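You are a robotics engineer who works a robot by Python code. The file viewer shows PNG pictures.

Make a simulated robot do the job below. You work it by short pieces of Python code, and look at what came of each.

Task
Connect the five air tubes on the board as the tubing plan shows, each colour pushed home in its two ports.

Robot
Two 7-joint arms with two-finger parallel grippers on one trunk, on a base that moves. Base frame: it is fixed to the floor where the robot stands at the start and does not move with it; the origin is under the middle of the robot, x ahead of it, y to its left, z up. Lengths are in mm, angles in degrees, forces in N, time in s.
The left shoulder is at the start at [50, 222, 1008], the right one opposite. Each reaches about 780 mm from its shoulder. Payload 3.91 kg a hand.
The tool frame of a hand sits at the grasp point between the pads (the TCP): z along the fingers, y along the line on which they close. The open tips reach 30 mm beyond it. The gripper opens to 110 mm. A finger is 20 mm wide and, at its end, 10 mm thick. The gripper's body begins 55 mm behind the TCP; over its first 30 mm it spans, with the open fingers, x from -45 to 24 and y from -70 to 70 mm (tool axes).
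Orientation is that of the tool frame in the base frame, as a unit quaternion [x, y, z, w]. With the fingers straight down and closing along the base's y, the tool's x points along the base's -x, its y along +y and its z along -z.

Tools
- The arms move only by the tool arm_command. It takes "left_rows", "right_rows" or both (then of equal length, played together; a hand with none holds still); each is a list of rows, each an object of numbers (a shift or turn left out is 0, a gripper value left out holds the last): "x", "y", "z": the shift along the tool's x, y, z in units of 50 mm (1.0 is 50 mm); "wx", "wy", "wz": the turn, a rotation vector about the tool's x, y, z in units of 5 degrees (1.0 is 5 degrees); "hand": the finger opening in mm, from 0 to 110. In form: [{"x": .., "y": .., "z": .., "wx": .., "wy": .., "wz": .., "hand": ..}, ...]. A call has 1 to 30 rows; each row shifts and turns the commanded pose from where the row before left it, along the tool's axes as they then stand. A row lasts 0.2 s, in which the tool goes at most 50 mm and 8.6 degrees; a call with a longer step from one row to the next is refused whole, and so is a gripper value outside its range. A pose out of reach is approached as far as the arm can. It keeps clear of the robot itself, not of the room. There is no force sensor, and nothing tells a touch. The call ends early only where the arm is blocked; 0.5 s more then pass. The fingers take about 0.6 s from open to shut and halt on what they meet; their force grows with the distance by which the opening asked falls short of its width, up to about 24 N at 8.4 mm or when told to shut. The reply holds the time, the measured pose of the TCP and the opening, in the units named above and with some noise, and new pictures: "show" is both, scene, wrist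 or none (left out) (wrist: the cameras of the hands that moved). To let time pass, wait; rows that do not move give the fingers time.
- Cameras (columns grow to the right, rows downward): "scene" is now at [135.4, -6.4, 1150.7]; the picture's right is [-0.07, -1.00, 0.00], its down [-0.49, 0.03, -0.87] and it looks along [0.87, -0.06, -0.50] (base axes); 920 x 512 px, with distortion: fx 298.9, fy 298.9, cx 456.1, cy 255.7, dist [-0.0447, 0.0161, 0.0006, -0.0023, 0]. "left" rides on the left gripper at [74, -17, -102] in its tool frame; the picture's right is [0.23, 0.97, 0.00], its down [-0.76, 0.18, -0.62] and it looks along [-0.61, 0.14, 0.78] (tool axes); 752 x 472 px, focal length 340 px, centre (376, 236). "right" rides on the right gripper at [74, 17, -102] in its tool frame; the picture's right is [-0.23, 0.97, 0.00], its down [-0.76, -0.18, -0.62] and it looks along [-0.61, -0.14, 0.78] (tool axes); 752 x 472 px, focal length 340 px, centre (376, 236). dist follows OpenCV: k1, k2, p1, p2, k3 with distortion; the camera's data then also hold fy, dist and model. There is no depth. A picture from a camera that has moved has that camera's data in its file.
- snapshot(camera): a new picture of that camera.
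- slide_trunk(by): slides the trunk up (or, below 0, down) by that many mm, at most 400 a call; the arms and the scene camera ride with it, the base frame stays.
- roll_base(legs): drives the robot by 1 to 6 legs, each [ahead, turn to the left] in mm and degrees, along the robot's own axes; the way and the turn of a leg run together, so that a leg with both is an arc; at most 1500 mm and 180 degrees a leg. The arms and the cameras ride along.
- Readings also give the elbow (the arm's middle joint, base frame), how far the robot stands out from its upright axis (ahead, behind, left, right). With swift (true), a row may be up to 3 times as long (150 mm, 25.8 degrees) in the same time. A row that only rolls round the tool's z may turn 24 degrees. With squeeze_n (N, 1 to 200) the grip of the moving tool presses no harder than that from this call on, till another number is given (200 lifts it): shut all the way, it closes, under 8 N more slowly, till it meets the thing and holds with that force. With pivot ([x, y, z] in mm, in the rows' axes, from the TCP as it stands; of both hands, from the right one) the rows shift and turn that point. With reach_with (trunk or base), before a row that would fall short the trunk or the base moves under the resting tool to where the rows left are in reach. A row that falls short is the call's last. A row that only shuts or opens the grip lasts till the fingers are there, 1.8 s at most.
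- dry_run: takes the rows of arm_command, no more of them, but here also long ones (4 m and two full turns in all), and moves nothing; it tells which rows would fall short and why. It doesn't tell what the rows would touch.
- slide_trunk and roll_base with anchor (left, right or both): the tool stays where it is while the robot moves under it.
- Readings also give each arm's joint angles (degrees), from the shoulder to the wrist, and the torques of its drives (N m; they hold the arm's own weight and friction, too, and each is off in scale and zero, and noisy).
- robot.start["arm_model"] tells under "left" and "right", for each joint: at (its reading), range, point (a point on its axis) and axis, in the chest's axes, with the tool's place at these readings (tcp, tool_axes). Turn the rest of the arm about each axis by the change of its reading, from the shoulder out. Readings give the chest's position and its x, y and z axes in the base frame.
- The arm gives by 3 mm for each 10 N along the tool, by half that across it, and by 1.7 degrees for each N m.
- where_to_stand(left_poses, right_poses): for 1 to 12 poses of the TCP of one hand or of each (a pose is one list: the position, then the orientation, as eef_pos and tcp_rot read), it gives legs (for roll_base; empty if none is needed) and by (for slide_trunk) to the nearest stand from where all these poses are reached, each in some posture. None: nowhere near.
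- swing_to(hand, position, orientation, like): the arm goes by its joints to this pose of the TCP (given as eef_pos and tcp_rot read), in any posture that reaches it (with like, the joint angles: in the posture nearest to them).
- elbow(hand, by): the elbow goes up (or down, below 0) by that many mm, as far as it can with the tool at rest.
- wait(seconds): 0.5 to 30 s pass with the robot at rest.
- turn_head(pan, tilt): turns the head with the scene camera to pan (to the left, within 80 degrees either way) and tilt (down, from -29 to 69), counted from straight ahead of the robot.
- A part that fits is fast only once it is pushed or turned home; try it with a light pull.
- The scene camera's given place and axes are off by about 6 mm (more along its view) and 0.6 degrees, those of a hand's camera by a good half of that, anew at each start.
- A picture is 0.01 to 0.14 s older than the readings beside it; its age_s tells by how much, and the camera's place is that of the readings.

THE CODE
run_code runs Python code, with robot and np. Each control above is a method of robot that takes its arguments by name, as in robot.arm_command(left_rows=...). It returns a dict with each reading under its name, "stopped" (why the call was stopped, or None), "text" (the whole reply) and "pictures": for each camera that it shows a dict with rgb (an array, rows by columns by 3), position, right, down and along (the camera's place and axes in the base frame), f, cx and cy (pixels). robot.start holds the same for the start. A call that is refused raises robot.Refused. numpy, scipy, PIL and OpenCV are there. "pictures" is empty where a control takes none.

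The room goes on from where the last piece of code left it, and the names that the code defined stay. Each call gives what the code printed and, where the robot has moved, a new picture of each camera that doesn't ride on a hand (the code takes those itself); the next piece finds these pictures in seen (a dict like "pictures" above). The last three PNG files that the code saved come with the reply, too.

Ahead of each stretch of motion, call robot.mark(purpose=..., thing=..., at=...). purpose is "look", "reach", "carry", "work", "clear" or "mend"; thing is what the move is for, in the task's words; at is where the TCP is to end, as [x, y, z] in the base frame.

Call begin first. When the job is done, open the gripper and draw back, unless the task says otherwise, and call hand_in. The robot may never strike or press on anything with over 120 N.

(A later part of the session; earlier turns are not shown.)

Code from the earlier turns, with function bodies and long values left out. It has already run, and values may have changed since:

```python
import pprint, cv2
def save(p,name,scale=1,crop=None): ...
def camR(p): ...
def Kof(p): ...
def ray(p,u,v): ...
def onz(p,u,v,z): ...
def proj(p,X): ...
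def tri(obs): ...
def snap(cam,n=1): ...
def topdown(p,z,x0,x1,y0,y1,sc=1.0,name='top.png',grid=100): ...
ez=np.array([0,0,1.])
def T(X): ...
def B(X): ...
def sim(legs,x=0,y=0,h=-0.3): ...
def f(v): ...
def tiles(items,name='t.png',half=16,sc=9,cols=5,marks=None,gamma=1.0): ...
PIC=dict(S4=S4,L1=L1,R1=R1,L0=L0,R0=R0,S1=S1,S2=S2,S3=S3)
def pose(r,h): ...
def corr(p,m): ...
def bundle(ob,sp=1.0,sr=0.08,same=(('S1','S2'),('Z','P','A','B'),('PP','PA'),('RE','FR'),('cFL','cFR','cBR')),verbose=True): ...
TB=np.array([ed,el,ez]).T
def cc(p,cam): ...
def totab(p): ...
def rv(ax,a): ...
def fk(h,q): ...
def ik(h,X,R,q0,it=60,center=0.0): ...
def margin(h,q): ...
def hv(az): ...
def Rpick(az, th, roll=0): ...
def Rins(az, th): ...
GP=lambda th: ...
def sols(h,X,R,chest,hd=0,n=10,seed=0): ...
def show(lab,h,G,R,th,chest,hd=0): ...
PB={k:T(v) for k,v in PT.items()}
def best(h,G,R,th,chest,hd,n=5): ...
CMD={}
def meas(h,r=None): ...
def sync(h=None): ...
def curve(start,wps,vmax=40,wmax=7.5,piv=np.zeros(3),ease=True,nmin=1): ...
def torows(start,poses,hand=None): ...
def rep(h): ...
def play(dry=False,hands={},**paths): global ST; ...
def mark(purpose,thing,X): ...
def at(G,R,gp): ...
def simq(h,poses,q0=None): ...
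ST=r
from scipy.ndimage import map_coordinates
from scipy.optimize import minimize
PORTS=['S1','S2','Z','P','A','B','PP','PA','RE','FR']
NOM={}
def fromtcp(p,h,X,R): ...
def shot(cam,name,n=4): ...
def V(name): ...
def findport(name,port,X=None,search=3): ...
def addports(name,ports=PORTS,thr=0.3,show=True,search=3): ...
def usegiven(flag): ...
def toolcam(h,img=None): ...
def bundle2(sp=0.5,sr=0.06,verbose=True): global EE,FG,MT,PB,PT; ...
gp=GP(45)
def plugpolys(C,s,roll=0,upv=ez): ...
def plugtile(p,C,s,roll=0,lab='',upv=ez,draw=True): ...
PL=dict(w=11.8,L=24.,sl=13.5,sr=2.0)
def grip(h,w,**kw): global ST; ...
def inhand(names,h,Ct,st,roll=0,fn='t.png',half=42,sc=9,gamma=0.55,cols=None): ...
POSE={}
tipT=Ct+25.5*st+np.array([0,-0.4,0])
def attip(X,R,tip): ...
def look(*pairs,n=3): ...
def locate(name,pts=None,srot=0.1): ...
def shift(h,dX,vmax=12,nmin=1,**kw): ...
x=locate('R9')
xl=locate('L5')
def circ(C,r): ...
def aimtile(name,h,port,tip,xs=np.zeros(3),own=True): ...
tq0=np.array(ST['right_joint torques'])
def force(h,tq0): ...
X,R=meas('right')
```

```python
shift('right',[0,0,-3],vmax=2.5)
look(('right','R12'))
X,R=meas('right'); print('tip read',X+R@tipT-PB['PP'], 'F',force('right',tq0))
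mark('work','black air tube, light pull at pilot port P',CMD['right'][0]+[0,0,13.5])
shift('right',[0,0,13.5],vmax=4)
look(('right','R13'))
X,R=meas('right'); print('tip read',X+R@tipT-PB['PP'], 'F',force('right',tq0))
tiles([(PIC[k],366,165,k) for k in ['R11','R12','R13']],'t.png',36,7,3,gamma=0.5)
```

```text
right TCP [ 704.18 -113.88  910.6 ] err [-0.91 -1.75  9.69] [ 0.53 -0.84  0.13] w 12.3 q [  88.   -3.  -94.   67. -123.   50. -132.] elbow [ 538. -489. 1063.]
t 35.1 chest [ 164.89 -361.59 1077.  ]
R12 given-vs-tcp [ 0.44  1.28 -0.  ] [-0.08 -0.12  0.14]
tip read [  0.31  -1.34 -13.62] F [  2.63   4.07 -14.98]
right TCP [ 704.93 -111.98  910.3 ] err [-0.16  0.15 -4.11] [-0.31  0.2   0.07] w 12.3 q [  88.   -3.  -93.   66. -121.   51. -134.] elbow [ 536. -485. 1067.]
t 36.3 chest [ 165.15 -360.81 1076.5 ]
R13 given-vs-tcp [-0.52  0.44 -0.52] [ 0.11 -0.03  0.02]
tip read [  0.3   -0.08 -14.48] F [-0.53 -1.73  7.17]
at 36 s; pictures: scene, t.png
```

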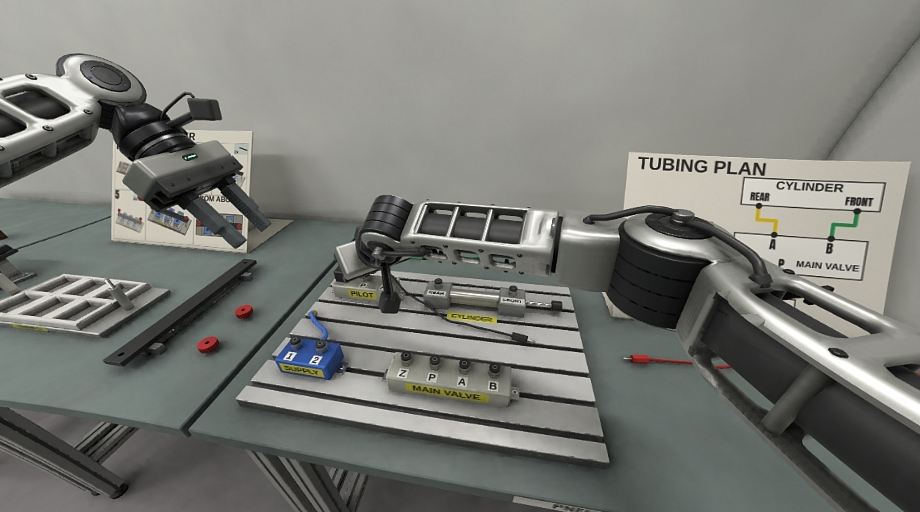

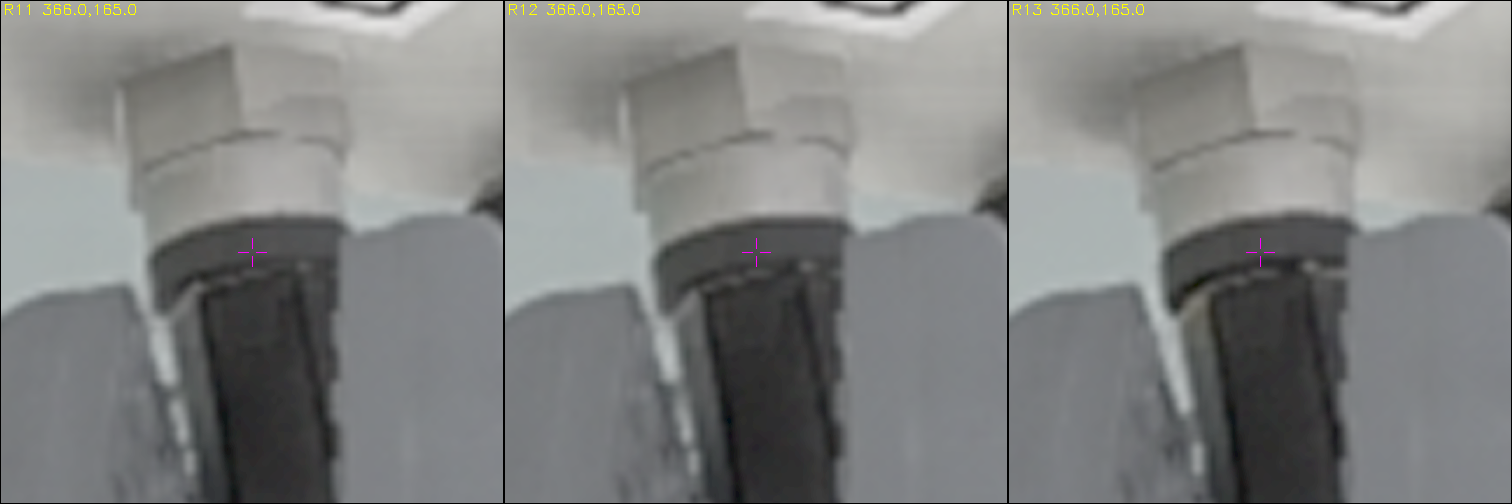

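```python
ZT=821.3; ZB=837.1
look(('scene','S9'),n=5)
p=V('S9')
def plugfrom(p,rear,tip,z):
    a=onz(p,*rear,z); b=onz(p,*tip,z); s=(b-a)/np.linalg.norm(b-a); az=np.degrees(np.arctan2(s[1],s[0]))
    C=(a+b)/2-s*PL['sl']/2; print('C',C,'az',round(az,1),'len',round(np.linalg.norm(b-a),1)); return C,az
C,az=plugfrom(p,(509.5,334.3),(532,340.5),ZB+6)
tiles([plugtile(p,C,hv(az),draw=False),plugtile(p,C,hv(az))],'t.png',26,12,2,gamma=0.6)
```

```text
C [ 646.05 -380.01  843.1 ] az -102.1 len 36.7
at 36 s; pictures: t.png
```

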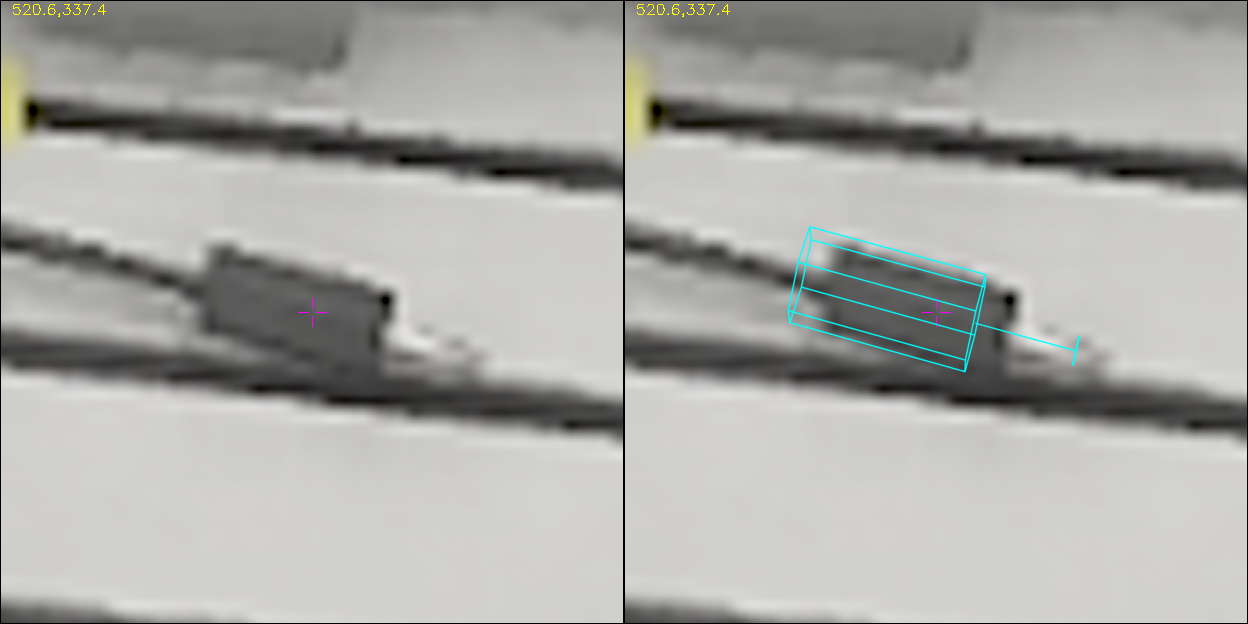

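```python
def boxpolys(lo,hi):
    c=np.array([[x,y,z] for x in (lo[0],hi[0]) for y in (lo[1],hi[1]) for z in (lo[2],hi[2])],float)
    return [c[[0,1,3,2,0]],c[[4,5,7,6,4]],c[[0,4]],c[[1,5]],c[[2,6]],c[[3,7]]]
def handpolys(h):
    P=boxpolys([-45,-58,-105],[24,58,-72])+boxpolys([-14,-62,-72],[14,62,-55])
    o,Rc=NOM[h]; P+=[o+q@Rc.T for q in boxpolys([-21,-21,-25],[21,21,0])]
    return P
it=[]
for k,h in [('S9','left'),('S6','right')]:
    X,R=POSE[k][h]; p=V(k); it.append((p,*proj(p,X+R@[15,0,-70]),k,[proj(p,X+q@R.T) for q in handpolys(h)]))
tiles(it[:1],'t.png',100,7,1,gamma=0.7);tiles(it[1:],'t2.png',170,4,1,gamma=0.7)
```

```text
at 36 s; pictures: t.png, t2.png
```

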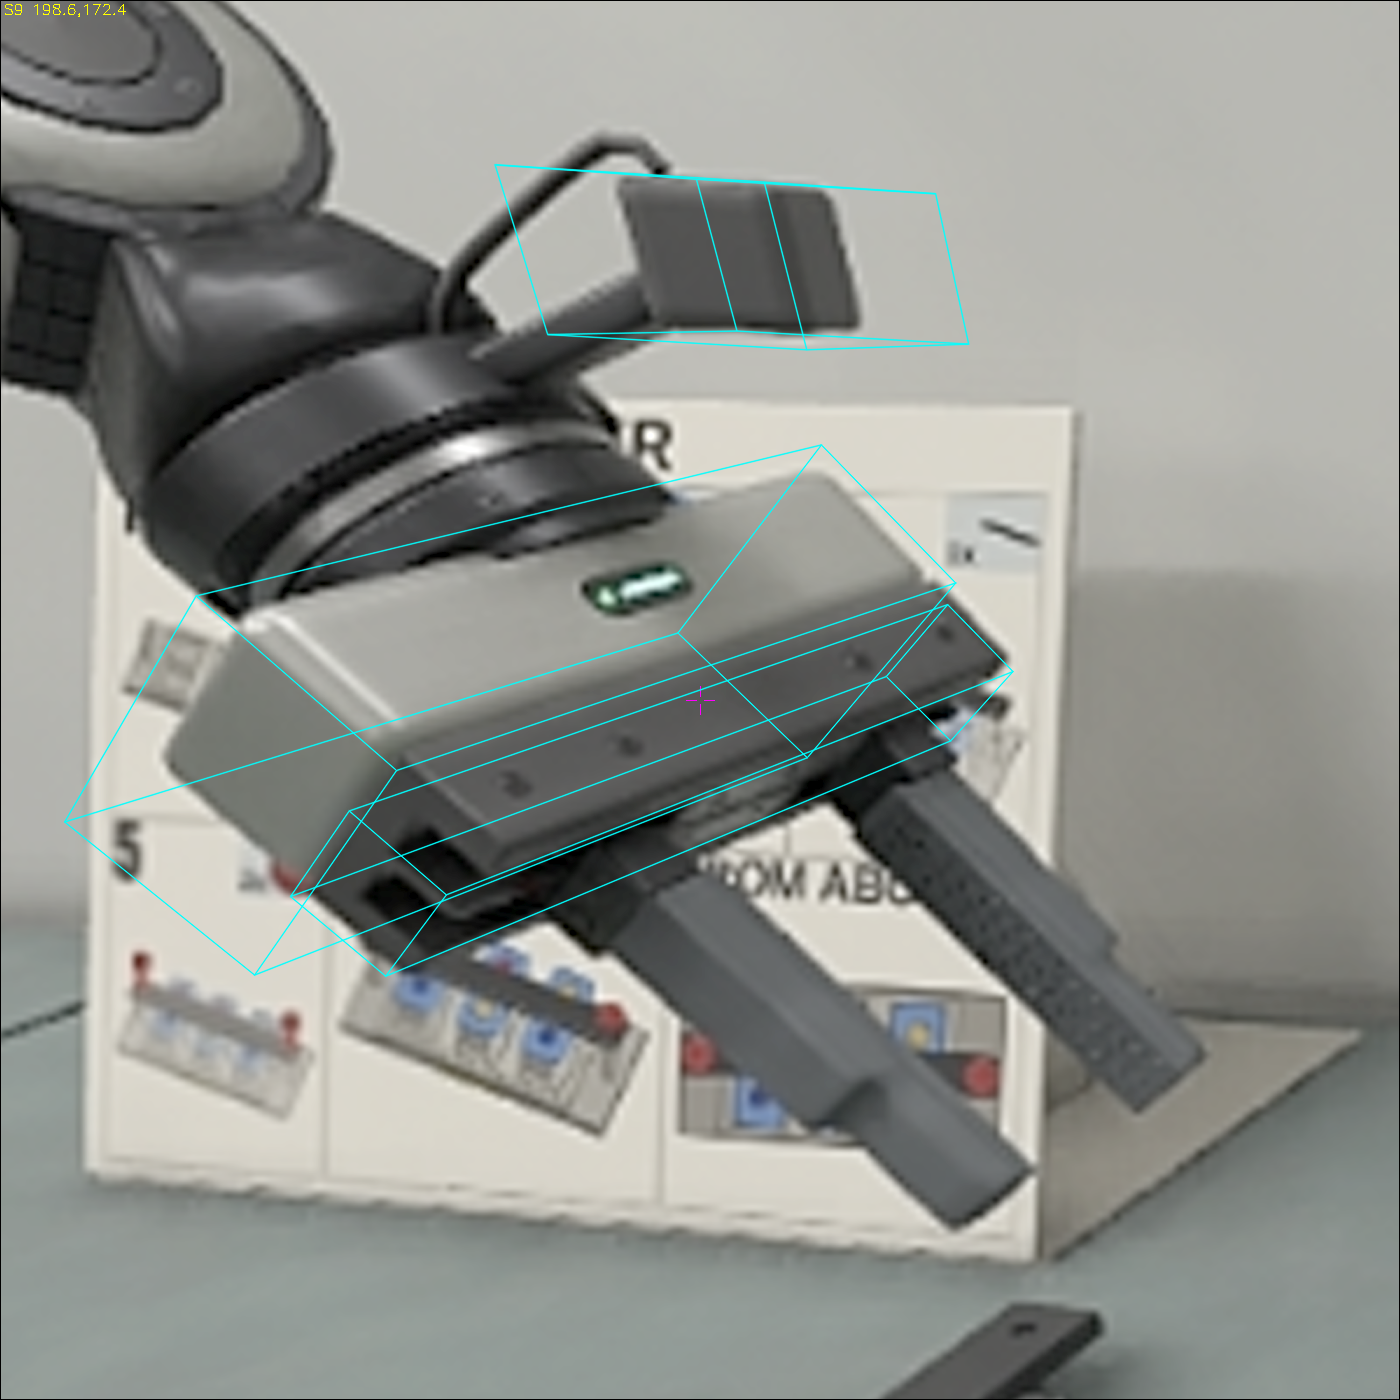

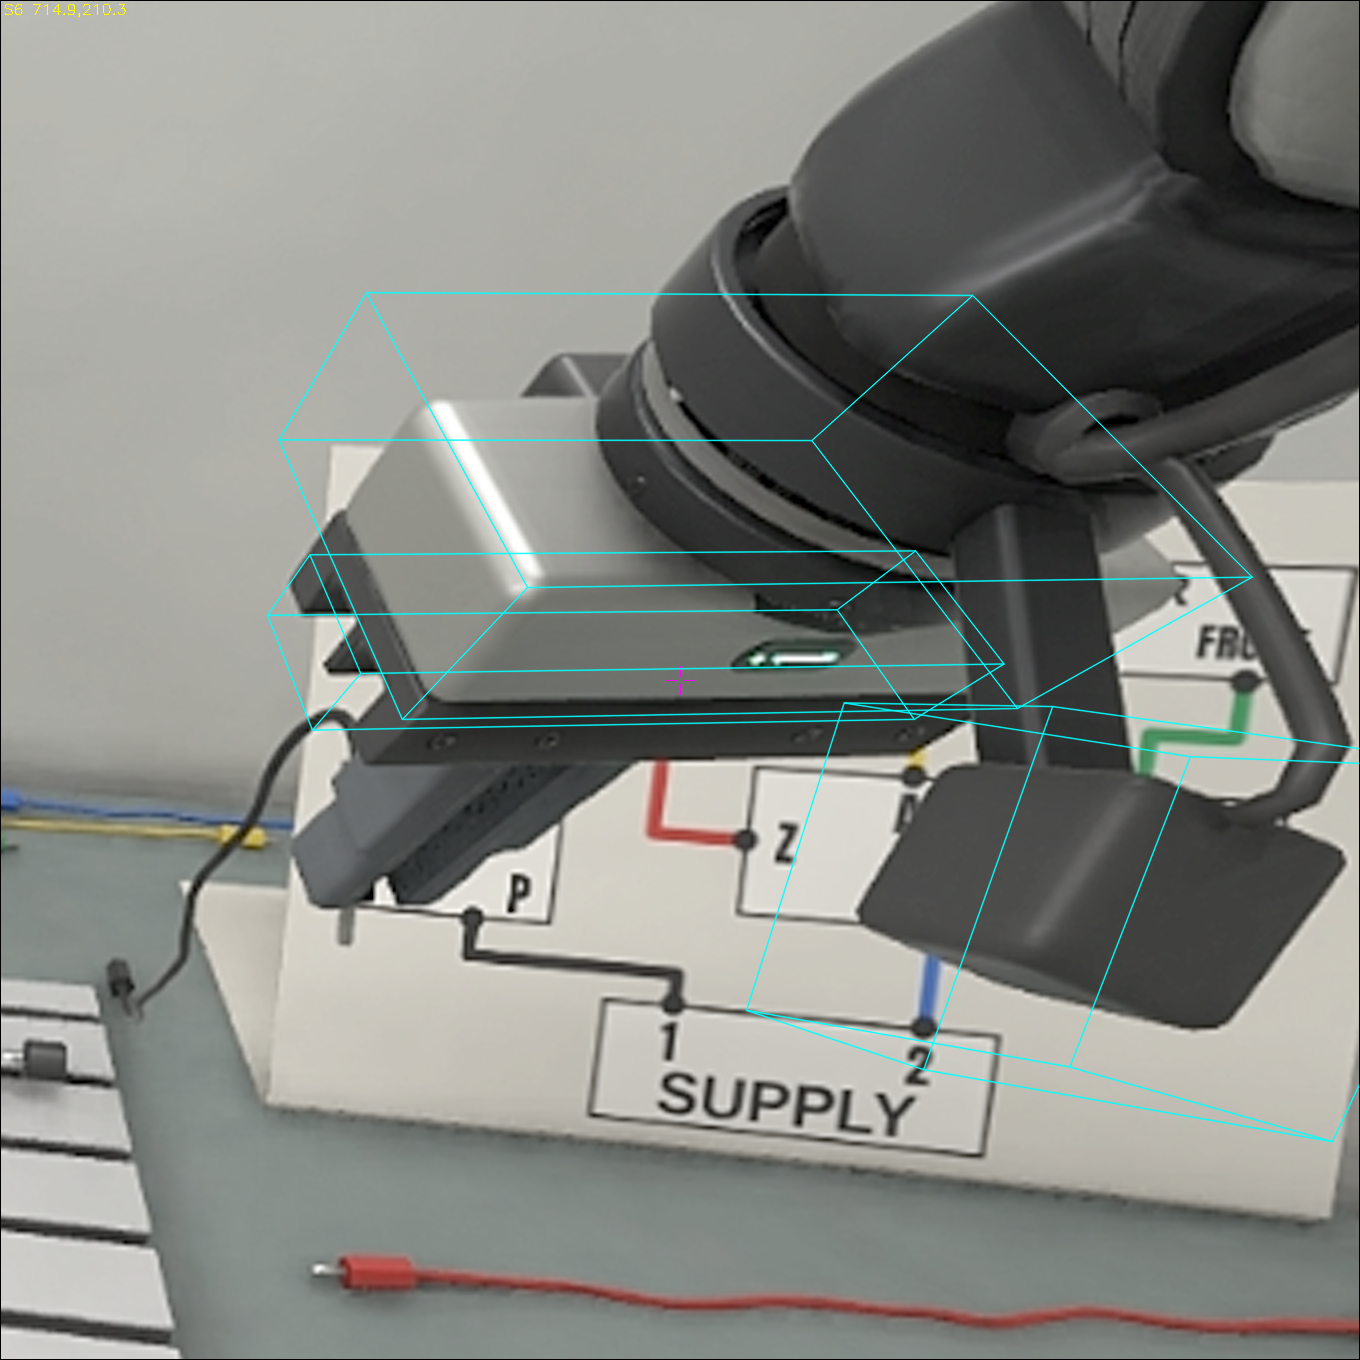

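```python
def boxpts(lo,hi,st=9):
    g=[np.linspace(a,b,max(2,int(np.ceil((b-a)/st))+1)) for a,b in zip(lo,hi)]
    P=np.stack(np.meshgrid(*g,indexing='ij'),-1).reshape(-1,3); m=((P==lo)|(P==hi)).any(1); return P[m]
def cylpts(r,z0,z1):
    an=np.linspace(0,2*np.pi,20,endpoint=False); return np.vstack([np.c_[r*np.cos(an),r*np.sin(an),0*an+z] for z in np.arange(z0,z1,10)])
HP={}
for h in NOM:
    o,Rc=NOM[h]
    HP[h]=np.vstack([boxpts([-24,-58,-104],[24,58,-55]),boxpts([-45,-22,-104],[-24,22,-70]),o+boxpts([-15,-13,-30],[15,13,2])@Rc.T,cylpts(42,-160,-104),cylpts(45,-230,-160)])
def handpts(h,w):
    f=[boxpts([-10,w/2,5],[10,w/2+10,30],6),boxpts([-11,w/2,-55],[11,w/2+15,5],8)]; f=np.vstack(f)
    return HP[h],np.vstack([f,f*[1,-1,1]])
OBS={'supply':([525,-123,820],[564,-38,868]),'valve':([525,-370,820],[564,-205,868]),'pilot':([698,-158,820],[734,-35,868]),'button':([706,-74,820],[737,-43,893]),
 'cyl':([698,-392,820],[737,-213,868]),'rod':([708,-462,820],[733,-392,864]),'board':([477,-486,800],[797,-6,837.1]),'table':([433,-1010,760],[1035,900,821.3]),'wall':([1036,-2000,0],[1200,2000,2000]),'rwall':([-500,-1200,0],[1200,-1012,2000]),'feed':([560,-85,820],[665,-10,858])}
for n in PORTS: OBS[n]=(PB[n]+[-8,-8,-20],PB[n]+[8,8,0])
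def plugged(n): OBS['plug'+n]=(PB[n]+[-6,-6,0],PB[n]+[6,6,32])
for i in range(12): OBS['card%d'%i]=([737+i*12.3,-982,821],[925,-556,824+(i+1)*21.8])
def clear(h,poses,w=26,skip=()):
    out={}
    for part,pts in zip(('body','fing'),handpts(h,w)):
        best=[]
        for i,(X,R) in enumerate(poses):
            P=X+pts@R.T
            for n,(lo,hi) in OBS.items():
                if n in skip: continue
                d=np.maximum(np.array(lo)-P,P-np.array(hi)); sd=np.linalg.norm(np.maximum(d,0),axis=1)+np.minimum(d.max(1),0); best.append((round(float(sd.min()),1),n,i))
        best.sort(); seen_=[]; out[part]=[b for b in best if not(b[1] in seen_ or seen_.append(b[1]))][:3]
    print(h,'clear',out)
from scipy.spatial import cKDTree
def armpts(h,poses):
    ch=T(ST['chest position']); Rc=TB.T@np.array(ST['chest axes']).T; q=np.array(ST[h+'_joint angles']); out=[]
    for X,R in poses:
        q,ep,er,P=ik(h,Rc.T@(X-ch),Rc.T@R,q,15,0.1); P=P@Rc.T+ch; out.append((X+np.vstack(handpts(h,40))@R.T,np.linspace(P[3],P[5],12)))
    return out
def apart(pl,pr):
    n=max(len(pl),len(pr)); a=armpts('left',pl+[pl[-1]]*(n-len(pl))); b=armpts('right',pr+[pr[-1]]*(n-len(pr)))
    d=[min(cKDTree(x[0]).query(y[0])[0].min(),cKDTree(x[0]).query(y[1])[0].min()-45,cKDTree(x[1]).query(y[0])[0].min()-45) for x,y in zip(a,b)]; print('apart',np.round(d).astype(int))
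plugged('PP')
X,R=CMD['right']; X0=X+[0,0,-4]
pr=[(X0,R),(X0,R)]+curve((X0,R),[(X0-45*R[:,2]+[0,0,5],R),at([650,-330,990],Rpick(165,0),gp),at([645.5,-578,827.3+50],Rpick(93,45),gp)],piv=gp,vmax=40)
pl=[CMD['left']]*10+curve(CMD['left'],[at([640,-200,975],Rpick(-98,40),gp),at([645.5,-381.5,843+50],Rpick(-103,45),gp)],piv=gp,vmax=35)
print(len(pr),len(pl)); print(simq('right',pr)[::3]); print(simq('left',pl)[9::3]); clear('right',pr);clear('left',pl); apart(pl,pr); play(dry=True,left=pl,right=pr);
```

```text
27 24
[[  90   -3  -96   67 -120   49 -132   20    0    0  538 -485 1073]
 [  98    2  -99   78 -116   51 -126   25    0    0  542 -511 1113]
 [ 106   10  -96   90 -103   69 -115   33    0    0  539 -554 1156]
 [ 110   11  -95   86  -88   82 -107   33    0    0  533 -562 1176]
 [ 113   14  -98   80  -74   89 -100   26    0    0  529 -576 1188]
 [ 114   21 -102   79  -62   92  -91   23    0    0  525 -614 1188]
 [ 112   36 -103   84  -56   88  -82   27    0    0  511 -689 1165]
 [ 105   55 -100   92  -55   81  -76   34    0    0  470 -770 1121]
 [  93   72  -96   95  -51   72  -76   43    0    0  410 -824 1080]]
[[ 102   50  -87   59  126 -102   98   13    0    0  341  112 1120]
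 [  99   46  -85   67  128  -96  105   19    0    0  356  102 1113]
 [  94   38  -80   73  126  -88  112   27    0    0  390   75 1095]
 [  88   28  -77   74  122  -82  117   33    0    0  425   32 1070]
 [  81   15  -76   70  116  -76  118   38    0    0  452  -25 1036]]
right clear {'body': [(44.7, 'Z', 0), (55.2, 'valve', 0), (61.1, 'RE', 0)], 'fing': [(3.8, 'button', 0), (4.6, 'plugPP', 0), (6.2, 'PP', 0)]}
left clear {'body': [(65.3, 'FR', 23), (65.7, 'cyl', 23), (70.5, 'A', 23)], 'fing': [(35.6, 'cyl', 23), (42.8, 'FR', 23), (46.5, 'rod', 23)]}
apart [ 99  99 100 109 135 155 169 183 195 207 208 196 178 162 150 141 127 116 111 104  98  94  95 106 130 150 161]
DRY 27 every row is in reach
at 36 s; pictures: scene
```

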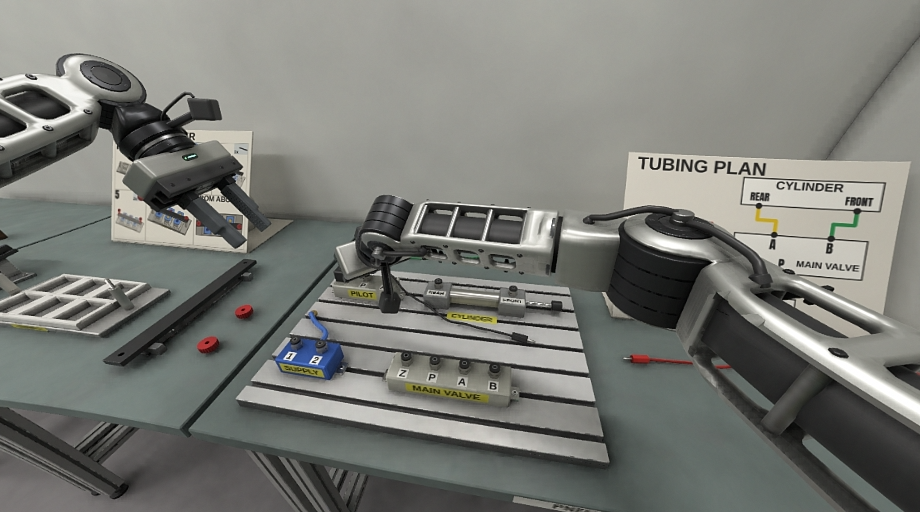

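```python
def release(h,dz,w=20):
    global ST
    X,R=CMD[h]; tgt=(X+[0,0,dz],R); rows=torows(CMD[h],[tgt])+[{'hand':float(w)}]
    ST=robot.arm_command(**{h+'_rows':rows}); CMD[h]=tgt; rep(h)
mark('clear','black air tube at pilot port P',X0-45*R[:,2])
release('right',-4)
pr=pr[2:]; pl=pl[2:]
mark('reach','free end of the black air tube (left hand), red air tube (right hand)',pl[-1][0])
play(right=pr,left=pl,hands={'right':[None]*4+[26]*(len(pr)-4),'left':26})
look(('left','L6'),('right','R14'),('scene','S10'))
save(PIC['L6'],'l.png',1.5);save(PIC['R14'],'r.png',1.5); save(PIC['S10'],'s.png',4,(310,220,590,400))
```

```text
right TCP [ 704.93 -111.98  910.7 ] err [-0.16  0.15  0.29] [ 0.24 -0.1   0.03] w 20.1 q [  88.   -3.  -93.   67. -122.   51. -133.] elbow [ 540. -485. 1066.]
right TCP [ 645.99 -592.5   900.2 ] err [-0.25 -0.37  0.62] [-0.02  0.06  0.36] w 26.1 q [ 74.  76. -78.  93. -51.  71. -76.] elbow [ 387. -836. 1053.]
left TCP [ 647.8  -368.11  914.6 ] err [-0.88 -0.39 -0.68] [-0.29 -0.32 -0.06] w 25.8 q [ 83.  11. -84.  66. 122. -69. 115.] elbow [ 459.  -46. 1040.]
t 42.7 chest [ 164.65 -360.48 1075.4 ]
L6 given-vs-tcp [ 1.9  -1.35  1.06] [-0.15  0.02  0.02]
R14 given-vs-tcp [0.09 0.08 0.  ] [0.   0.1  0.16]
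at 43 s; pictures: scene, l.png, r.png, s.png
```

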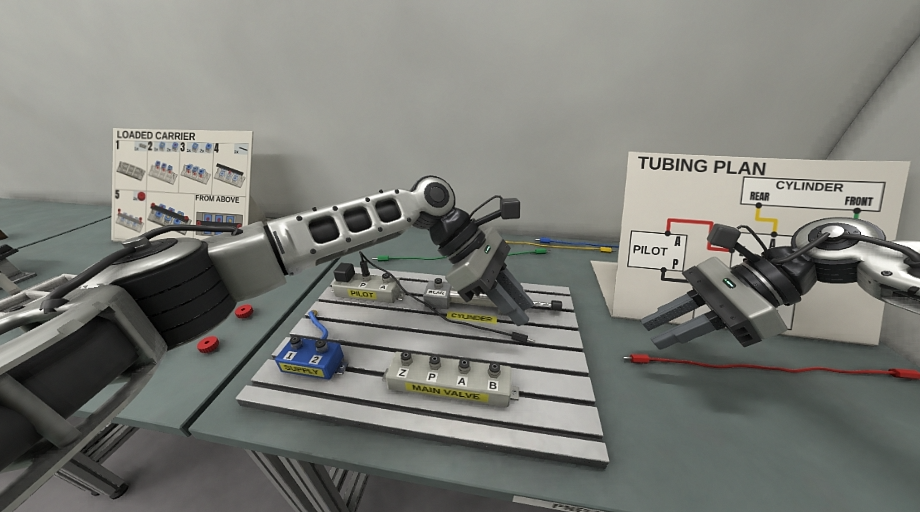

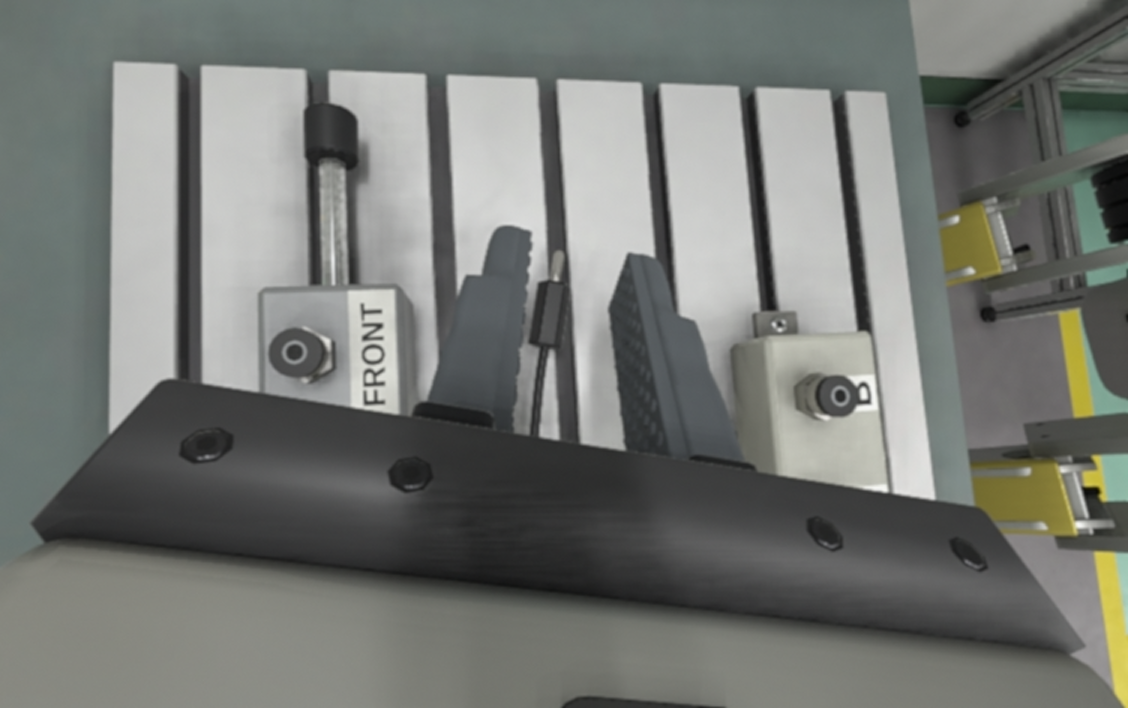

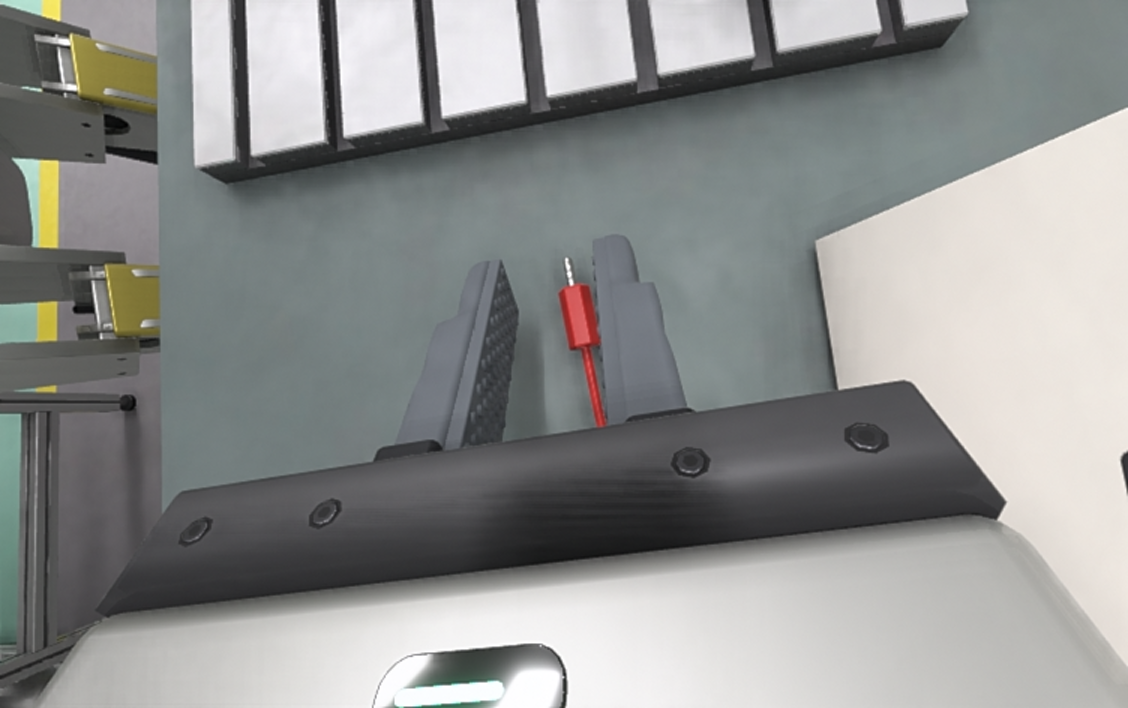

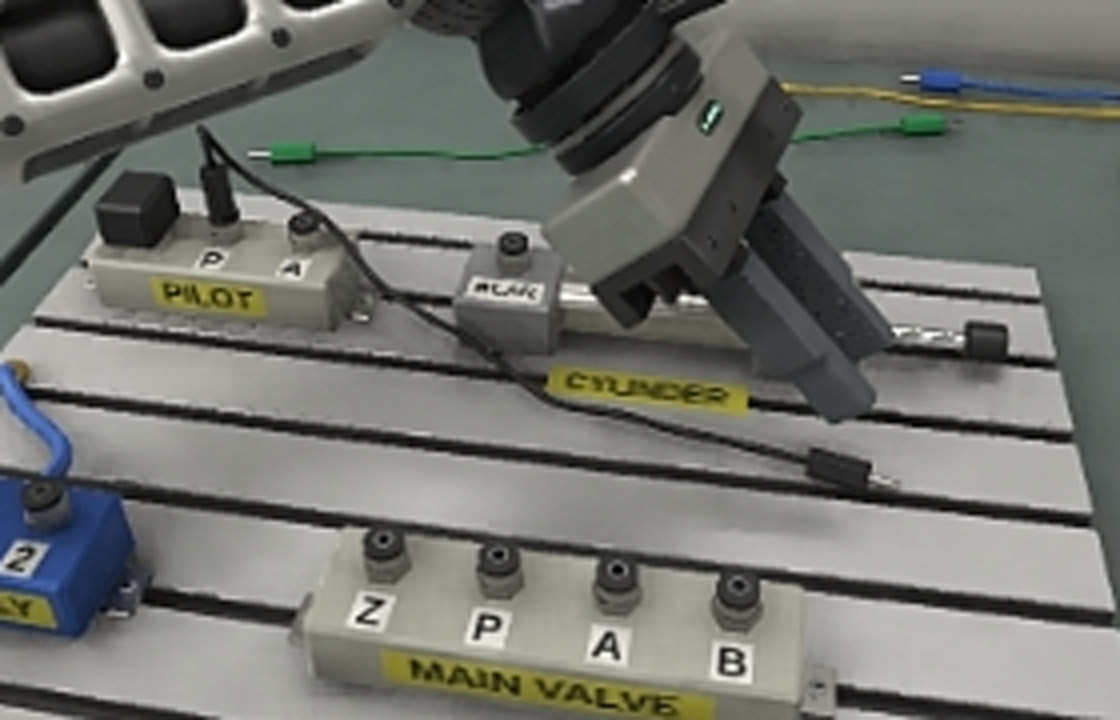

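```python
from scipy.ndimage import gaussian_filter
def hexpts(C,s,roll=0,upv=ez):
    P=plugpolys(np.array(C,float),s,roll,upv); return np.vstack([P[0][:6],P[1][:6]])
def edgescore(p,img,pts,d=0.9):
    uv=proj(p,pts).astype(np.float32); hull=cv2.convexHull(uv)[:,0].astype(float); S=[];N=[]
    for a,b in zip(hull,np.roll(hull,-1,0)):
        L=np.linalg.norm(b-a)
        if L<0.3: continue
        n=max(2,int(L*1.5)); t=(np.arange(n)+.5)/n; S.append(a+np.outer(t,b-a)); nn=np.array([b[1]-a[1],a[0]-b[0]])/L; N.append(np.tile(np.r_[nn,L/n],(n,1)))
    S=np.vstack(S);N=np.vstack(N); f=lambda Q: np.stack([map_coordinates(img[...,c],[Q[:,1],Q[:,0]],order=1,mode='nearest') for c in range(3)],1)
    g=np.linalg.norm(f(S+d*N[:,:2])-f(S-d*N[:,:2]),axis=1); return (np.sqrt(g+4)*N[:,2]).sum()/N[:,2].sum()
def fitplug(name,C,az,search=3,roll=0):
    p=V(name); img=gaussian_filter(p['rgb'].astype(float),(0.6,0.6,0)); C=np.array(C,float)
    f=lambda x: -edgescore(p,img,hexpts(C+[x[0],x[1],0],hv(az+x[2]*3),roll))
    g=np.arange(-search,search+.1,0.75); c=min((f((a,b,t)),a,b,t) for a in g for b in g for t in (-1.5,0,1.5))
    s=minimize(f,c[1:],method='Nelder-Mead',options=dict(xatol=0.02,fatol=1e-3,initial_simplex=np.array(c[1:])+np.vstack([np.zeros(3),np.eye(3)*0.4])))
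    C2=C+[s.x[0],s.x[1],0]; a2=az+3*s.x[2]; print(name,'C',C2,'az',round(a2,1),'score',round(-s.fun,1)); return C2,a2
PL=dict(w=11.5,L=24.,sl=13.8,sr=2.0)
addports('L6',['FR','B']); xl=locate('L6')
Ck,ak=fitplug('L6',[645,-384,ZB+5.8],-103)
Cr,ar=fitplug('R14',[643,-575,ZT+5.8],93)
tiles([plugtile(V('L6'),Ck,hv(ak)),plugtile(V('R14'),Cr,hv(ar))],'t.png',42,9,2,gamma=0.6)
```

```text
L6 FR [-0.39, -0.76] 0.01 | L6 B [1.13, -0.73] 0.01 | 
L6 shift [-0.03  0.8   1.31] rot [0.02 0.02 0.06] sd [0.33 0.28 0.18] res [-0.02  0.06  0.03 -0.05]
L6 C [ 643.02 -385.27  842.9 ] az -104.5 score 7.3
R14 C [ 645.15 -574.36  827.1 ] az 95.7 score 7.4
at 43 s; pictures: t.png
```

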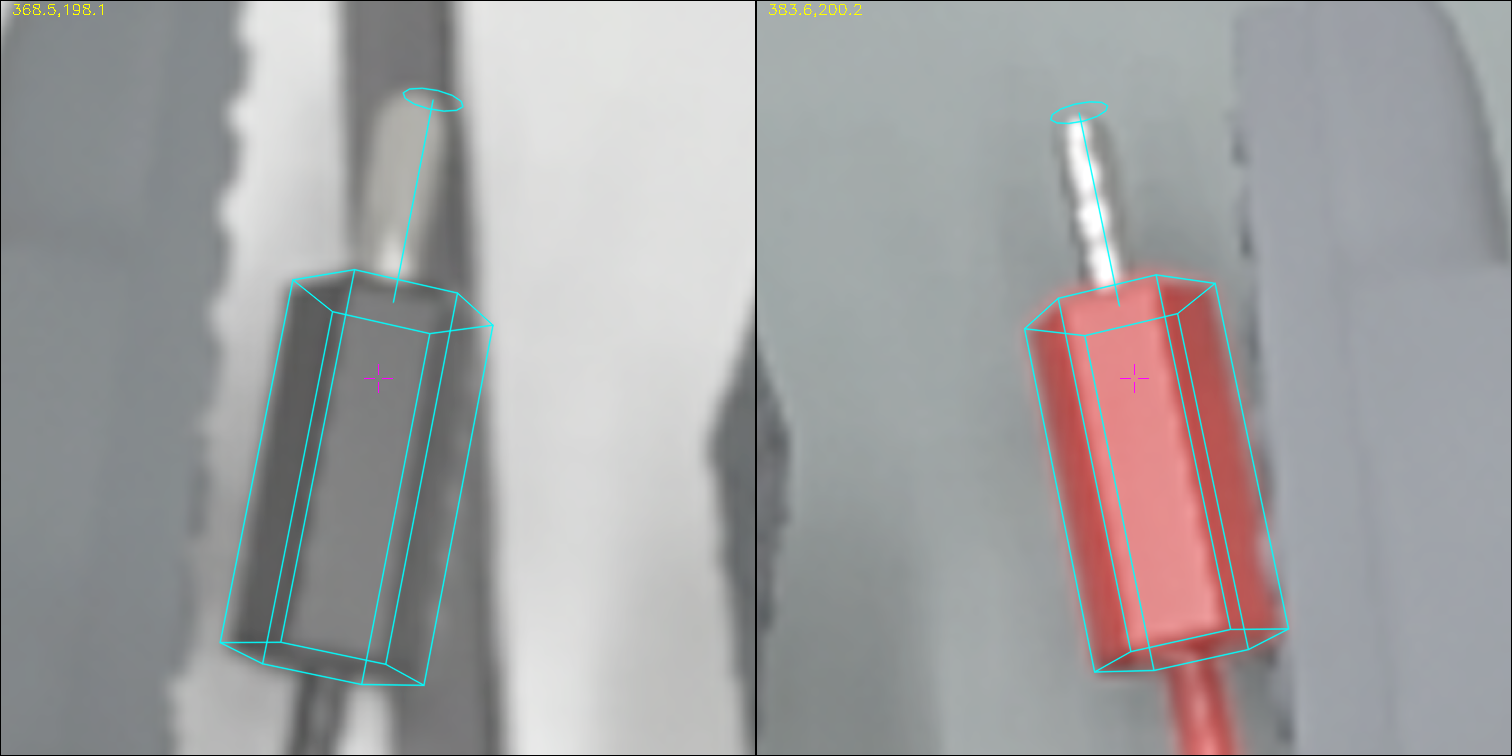

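```python
def pick(h,C,az,zs,th=45,back=2.5,dz=0.4,w=22,thing=''):
    g=GP(th); tgt=at(np.r_[(np.array(C)-back*hv(az))[:2],zs+6+dz],Rpick(az,th),g)
    ps=curve(CMD[h],[tgt],vmax=18,piv=g); mark('reach',thing,tgt[0]); clear(h,ps[-1:],w)
    play(**{h:ps},hands={h:w}); grip(h,0)
    X,R=meas(h); print('corner above surface',(X+R@[-10,0,30])[2]-zs)
    Ct=R.T@(np.r_[C[:2],zs+5.8]-X); Ct[1]=0; s=np.array([np.cos(np.radians(th)),0,np.sin(np.radians(th))]); return Ct,s
CtL,stL=pick('left',Ck+[0,0.8,0],ak,ZB,thing='free end of the black air tube')
look(('left','L7')); inhand(['L7'],'left',CtL,stL,half=50,sc=8)
tipL=CtL+25.8*stL
ps=curve(CMD['left'],[at([640,-372,890],Rpick(ak,42),gp),at([615,-290,1050],Rpick(-118,8),gp),at([575,-160,1060],Rins(45,62),gp),attip(PB['S1']+[0,0,35],Rins(38,45),tipL)],piv=gp,vmax=35)
print(len(ps));print(simq('left',ps)[::2]); clear('left',ps); print([int(np.linalg.norm(X+R@gp-PB['PP']-[0,0,30])) for X,R in ps]); play(dry=True,left=ps);
```

```text
left clear {'body': [(18.0, 'cyl', 0), (27.6, 'FR', 0), (43.1, 'RE', 0)], 'fing': [(0.4, 'board', 0), (16.2, 'table', 0), (20.8, 'cyl', 0)]}
left TCP [ 645.63 -369.09  866.6 ] err [-1.55 -0.74  0.82] [-0.27 -0.23  0.13] w 21.6 q [ 78.  10. -84.  64. 119. -68. 110.] elbow [ 458.  -56. 1017.]
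t 44.2 chest [ 164.65 -360.48 1075.4 ]
left TCP [ 646.07 -368.78  866.4 ] err [-1.11 -0.43  0.62] [-0.15 -0.21 -0.34] w 12.1 q [ 78.  10. -84.  63. 120. -68. 109.] elbow [ 457.  -53. 1015.]
corner above surface 1.0377112500236763
L7 given-vs-tcp [ 0.44 -0.95  0.72] [-0.04 -0.08  0.01]
19
[[  78   10  -82   64  117  -70  112   33    0    0  458  -53 1018]
 [  85   11  -79   69  115  -77  120   34    0    0  460  -43 1053]
 [  95   11  -79   68  116  -88  122   27    0    0  460  -48 1107]
 [ 108    9  -84   66  118  -97  119   18    0    0  450  -59 1168]
 [ 117   10  -93   72  118  -99  114   16    0    0  431  -56 1210]
 [ 126   15 -100   85  114  -97  110   18    0    0  403  -34 1243]
 [ 133   23 -105  102  105  -94  109   21    0    0  366    2 1261]
 [ 134   34 -110  120   91  -92  111   23    0    0  338   49 1248]
 [ 127   42 -114  132   73  -91  115   12    0    0  333   84 1207]
 [ 118   47 -115  137   59  -93  117    7    0    0  332  104 1169]]
left clear {'body': [(32.1, 'cyl', 0), (38.8, 'FR', 0), (47.7, 'A', 0)], 'fing': [(14.0, 'board', 0), (23.0, 'cyl', 0), (29.8, 'table', 0)]}
[300, 291, 281, 274, 270, 268, 267, 262, 253, 244, 234, 226, 220, 214, 201, 188, 179, 176, 176]
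DRY 19 every row is in reach
at 45 s; pictures: scene, t.png
```

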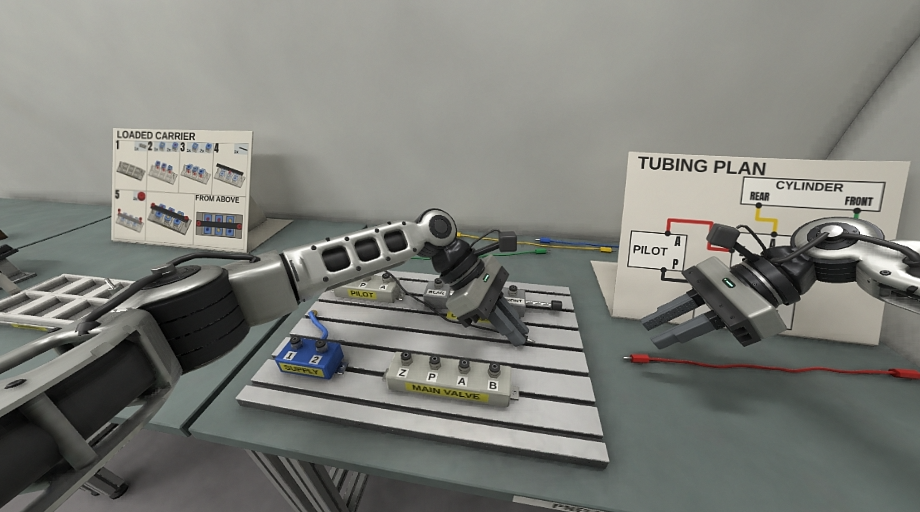

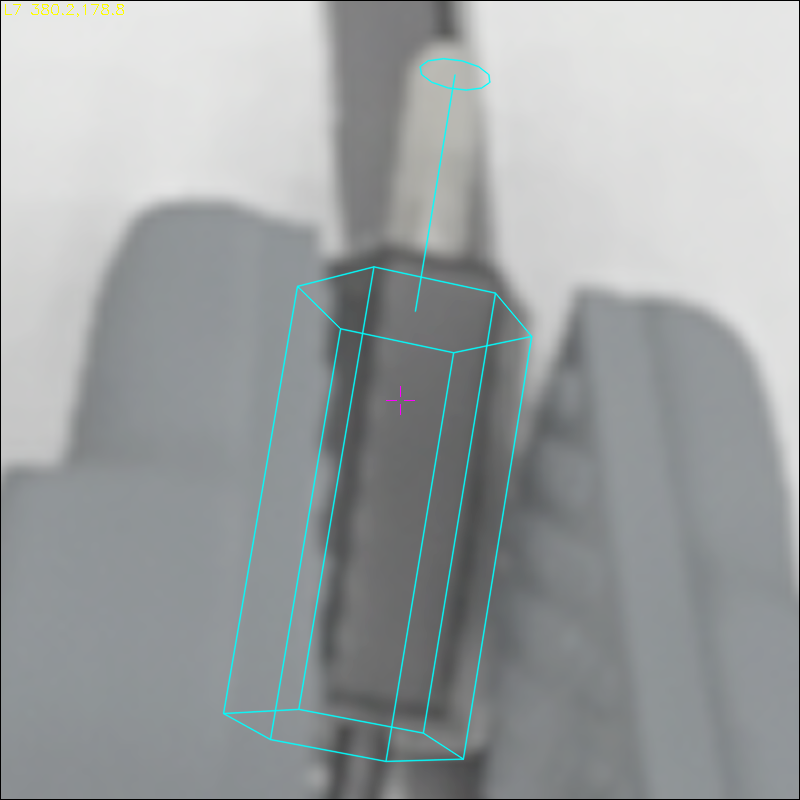

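```python
def fitinhand(name,h,Ct,st):
    p=toolcam(h,PIC[name]); img=gaussian_filter(p['rgb'].astype(float),(0.6,0.6,0))
    return p
def tipfrom(h,uv,Ct,st):
    o,d=ray(toolcam(h),*uv); u=np.array([st[2],0,-st[0]]); return o+d*((Ct-o)@u)/(d@u)
CtL=CtL+1.4*stL; tipL=tipfrom('left',(380.2+(448-400)/8,178.5+(40-400)/8),CtL,stL); print(tipL,(tipL-CtL)@stL)
ps=curve(CMD['left'],[at([640,-372,890],Rpick(ak,42),gp),at([612,-295,1060],Rpick(-112,8),gp),at([572,-165,1065],Rins(52,62),gp),attip(PB['S1']+[0,0,35],Rins(48,45),tipL)],piv=gp,vmax=35)
mark('carry','black air tube to supply port 1',ps[-1][0])
play(left=ps)
look(('left','L8'),('scene','S11'))
it=addports('L8',['S1','S2'],thr=0.4); x=locate('L8')
X,R=meas('left'); print('tip read',X+R@tipL-PB['S1'],'tip vis',X+x[:3]+R@tipL-PB['S1'])
save(PIC['L8'],'l.png',1.5); inhand(['L8','S11'],'left',CtL,stL,half=46,sc=8)
```

```text
[14.25 -0.71 47.53] 26.375120423148875
left TCP [535.23 -77.19 960.3 ] err [-0.74  0.37 -0.77] [ 0.09 -0.09 -0.19] w 12.2 q [ 121.   40. -118.  132.   66.  -96.  127.] elbow [ 353.   80. 1191.]
t 49.2 chest [ 164.35 -359.1  1074.3 ]
L8 given-vs-tcp [-0.8  -2.19 -0.86] [ 0.07 -0.01  0.05]
L8 S1 [-1.28, -1.58] 0.04 | 
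L8 shift [0.44 0.42 0.88] rot [ 0.02 -0.01 -0.  ] sd [0.64 0.84 0.72] res [-0.01  0.02]
tip read [-0.61  0.38 34.28] tip vis [-0.17  0.8  35.16]
at 49 s; pictures: scene, l.png, t.png
```

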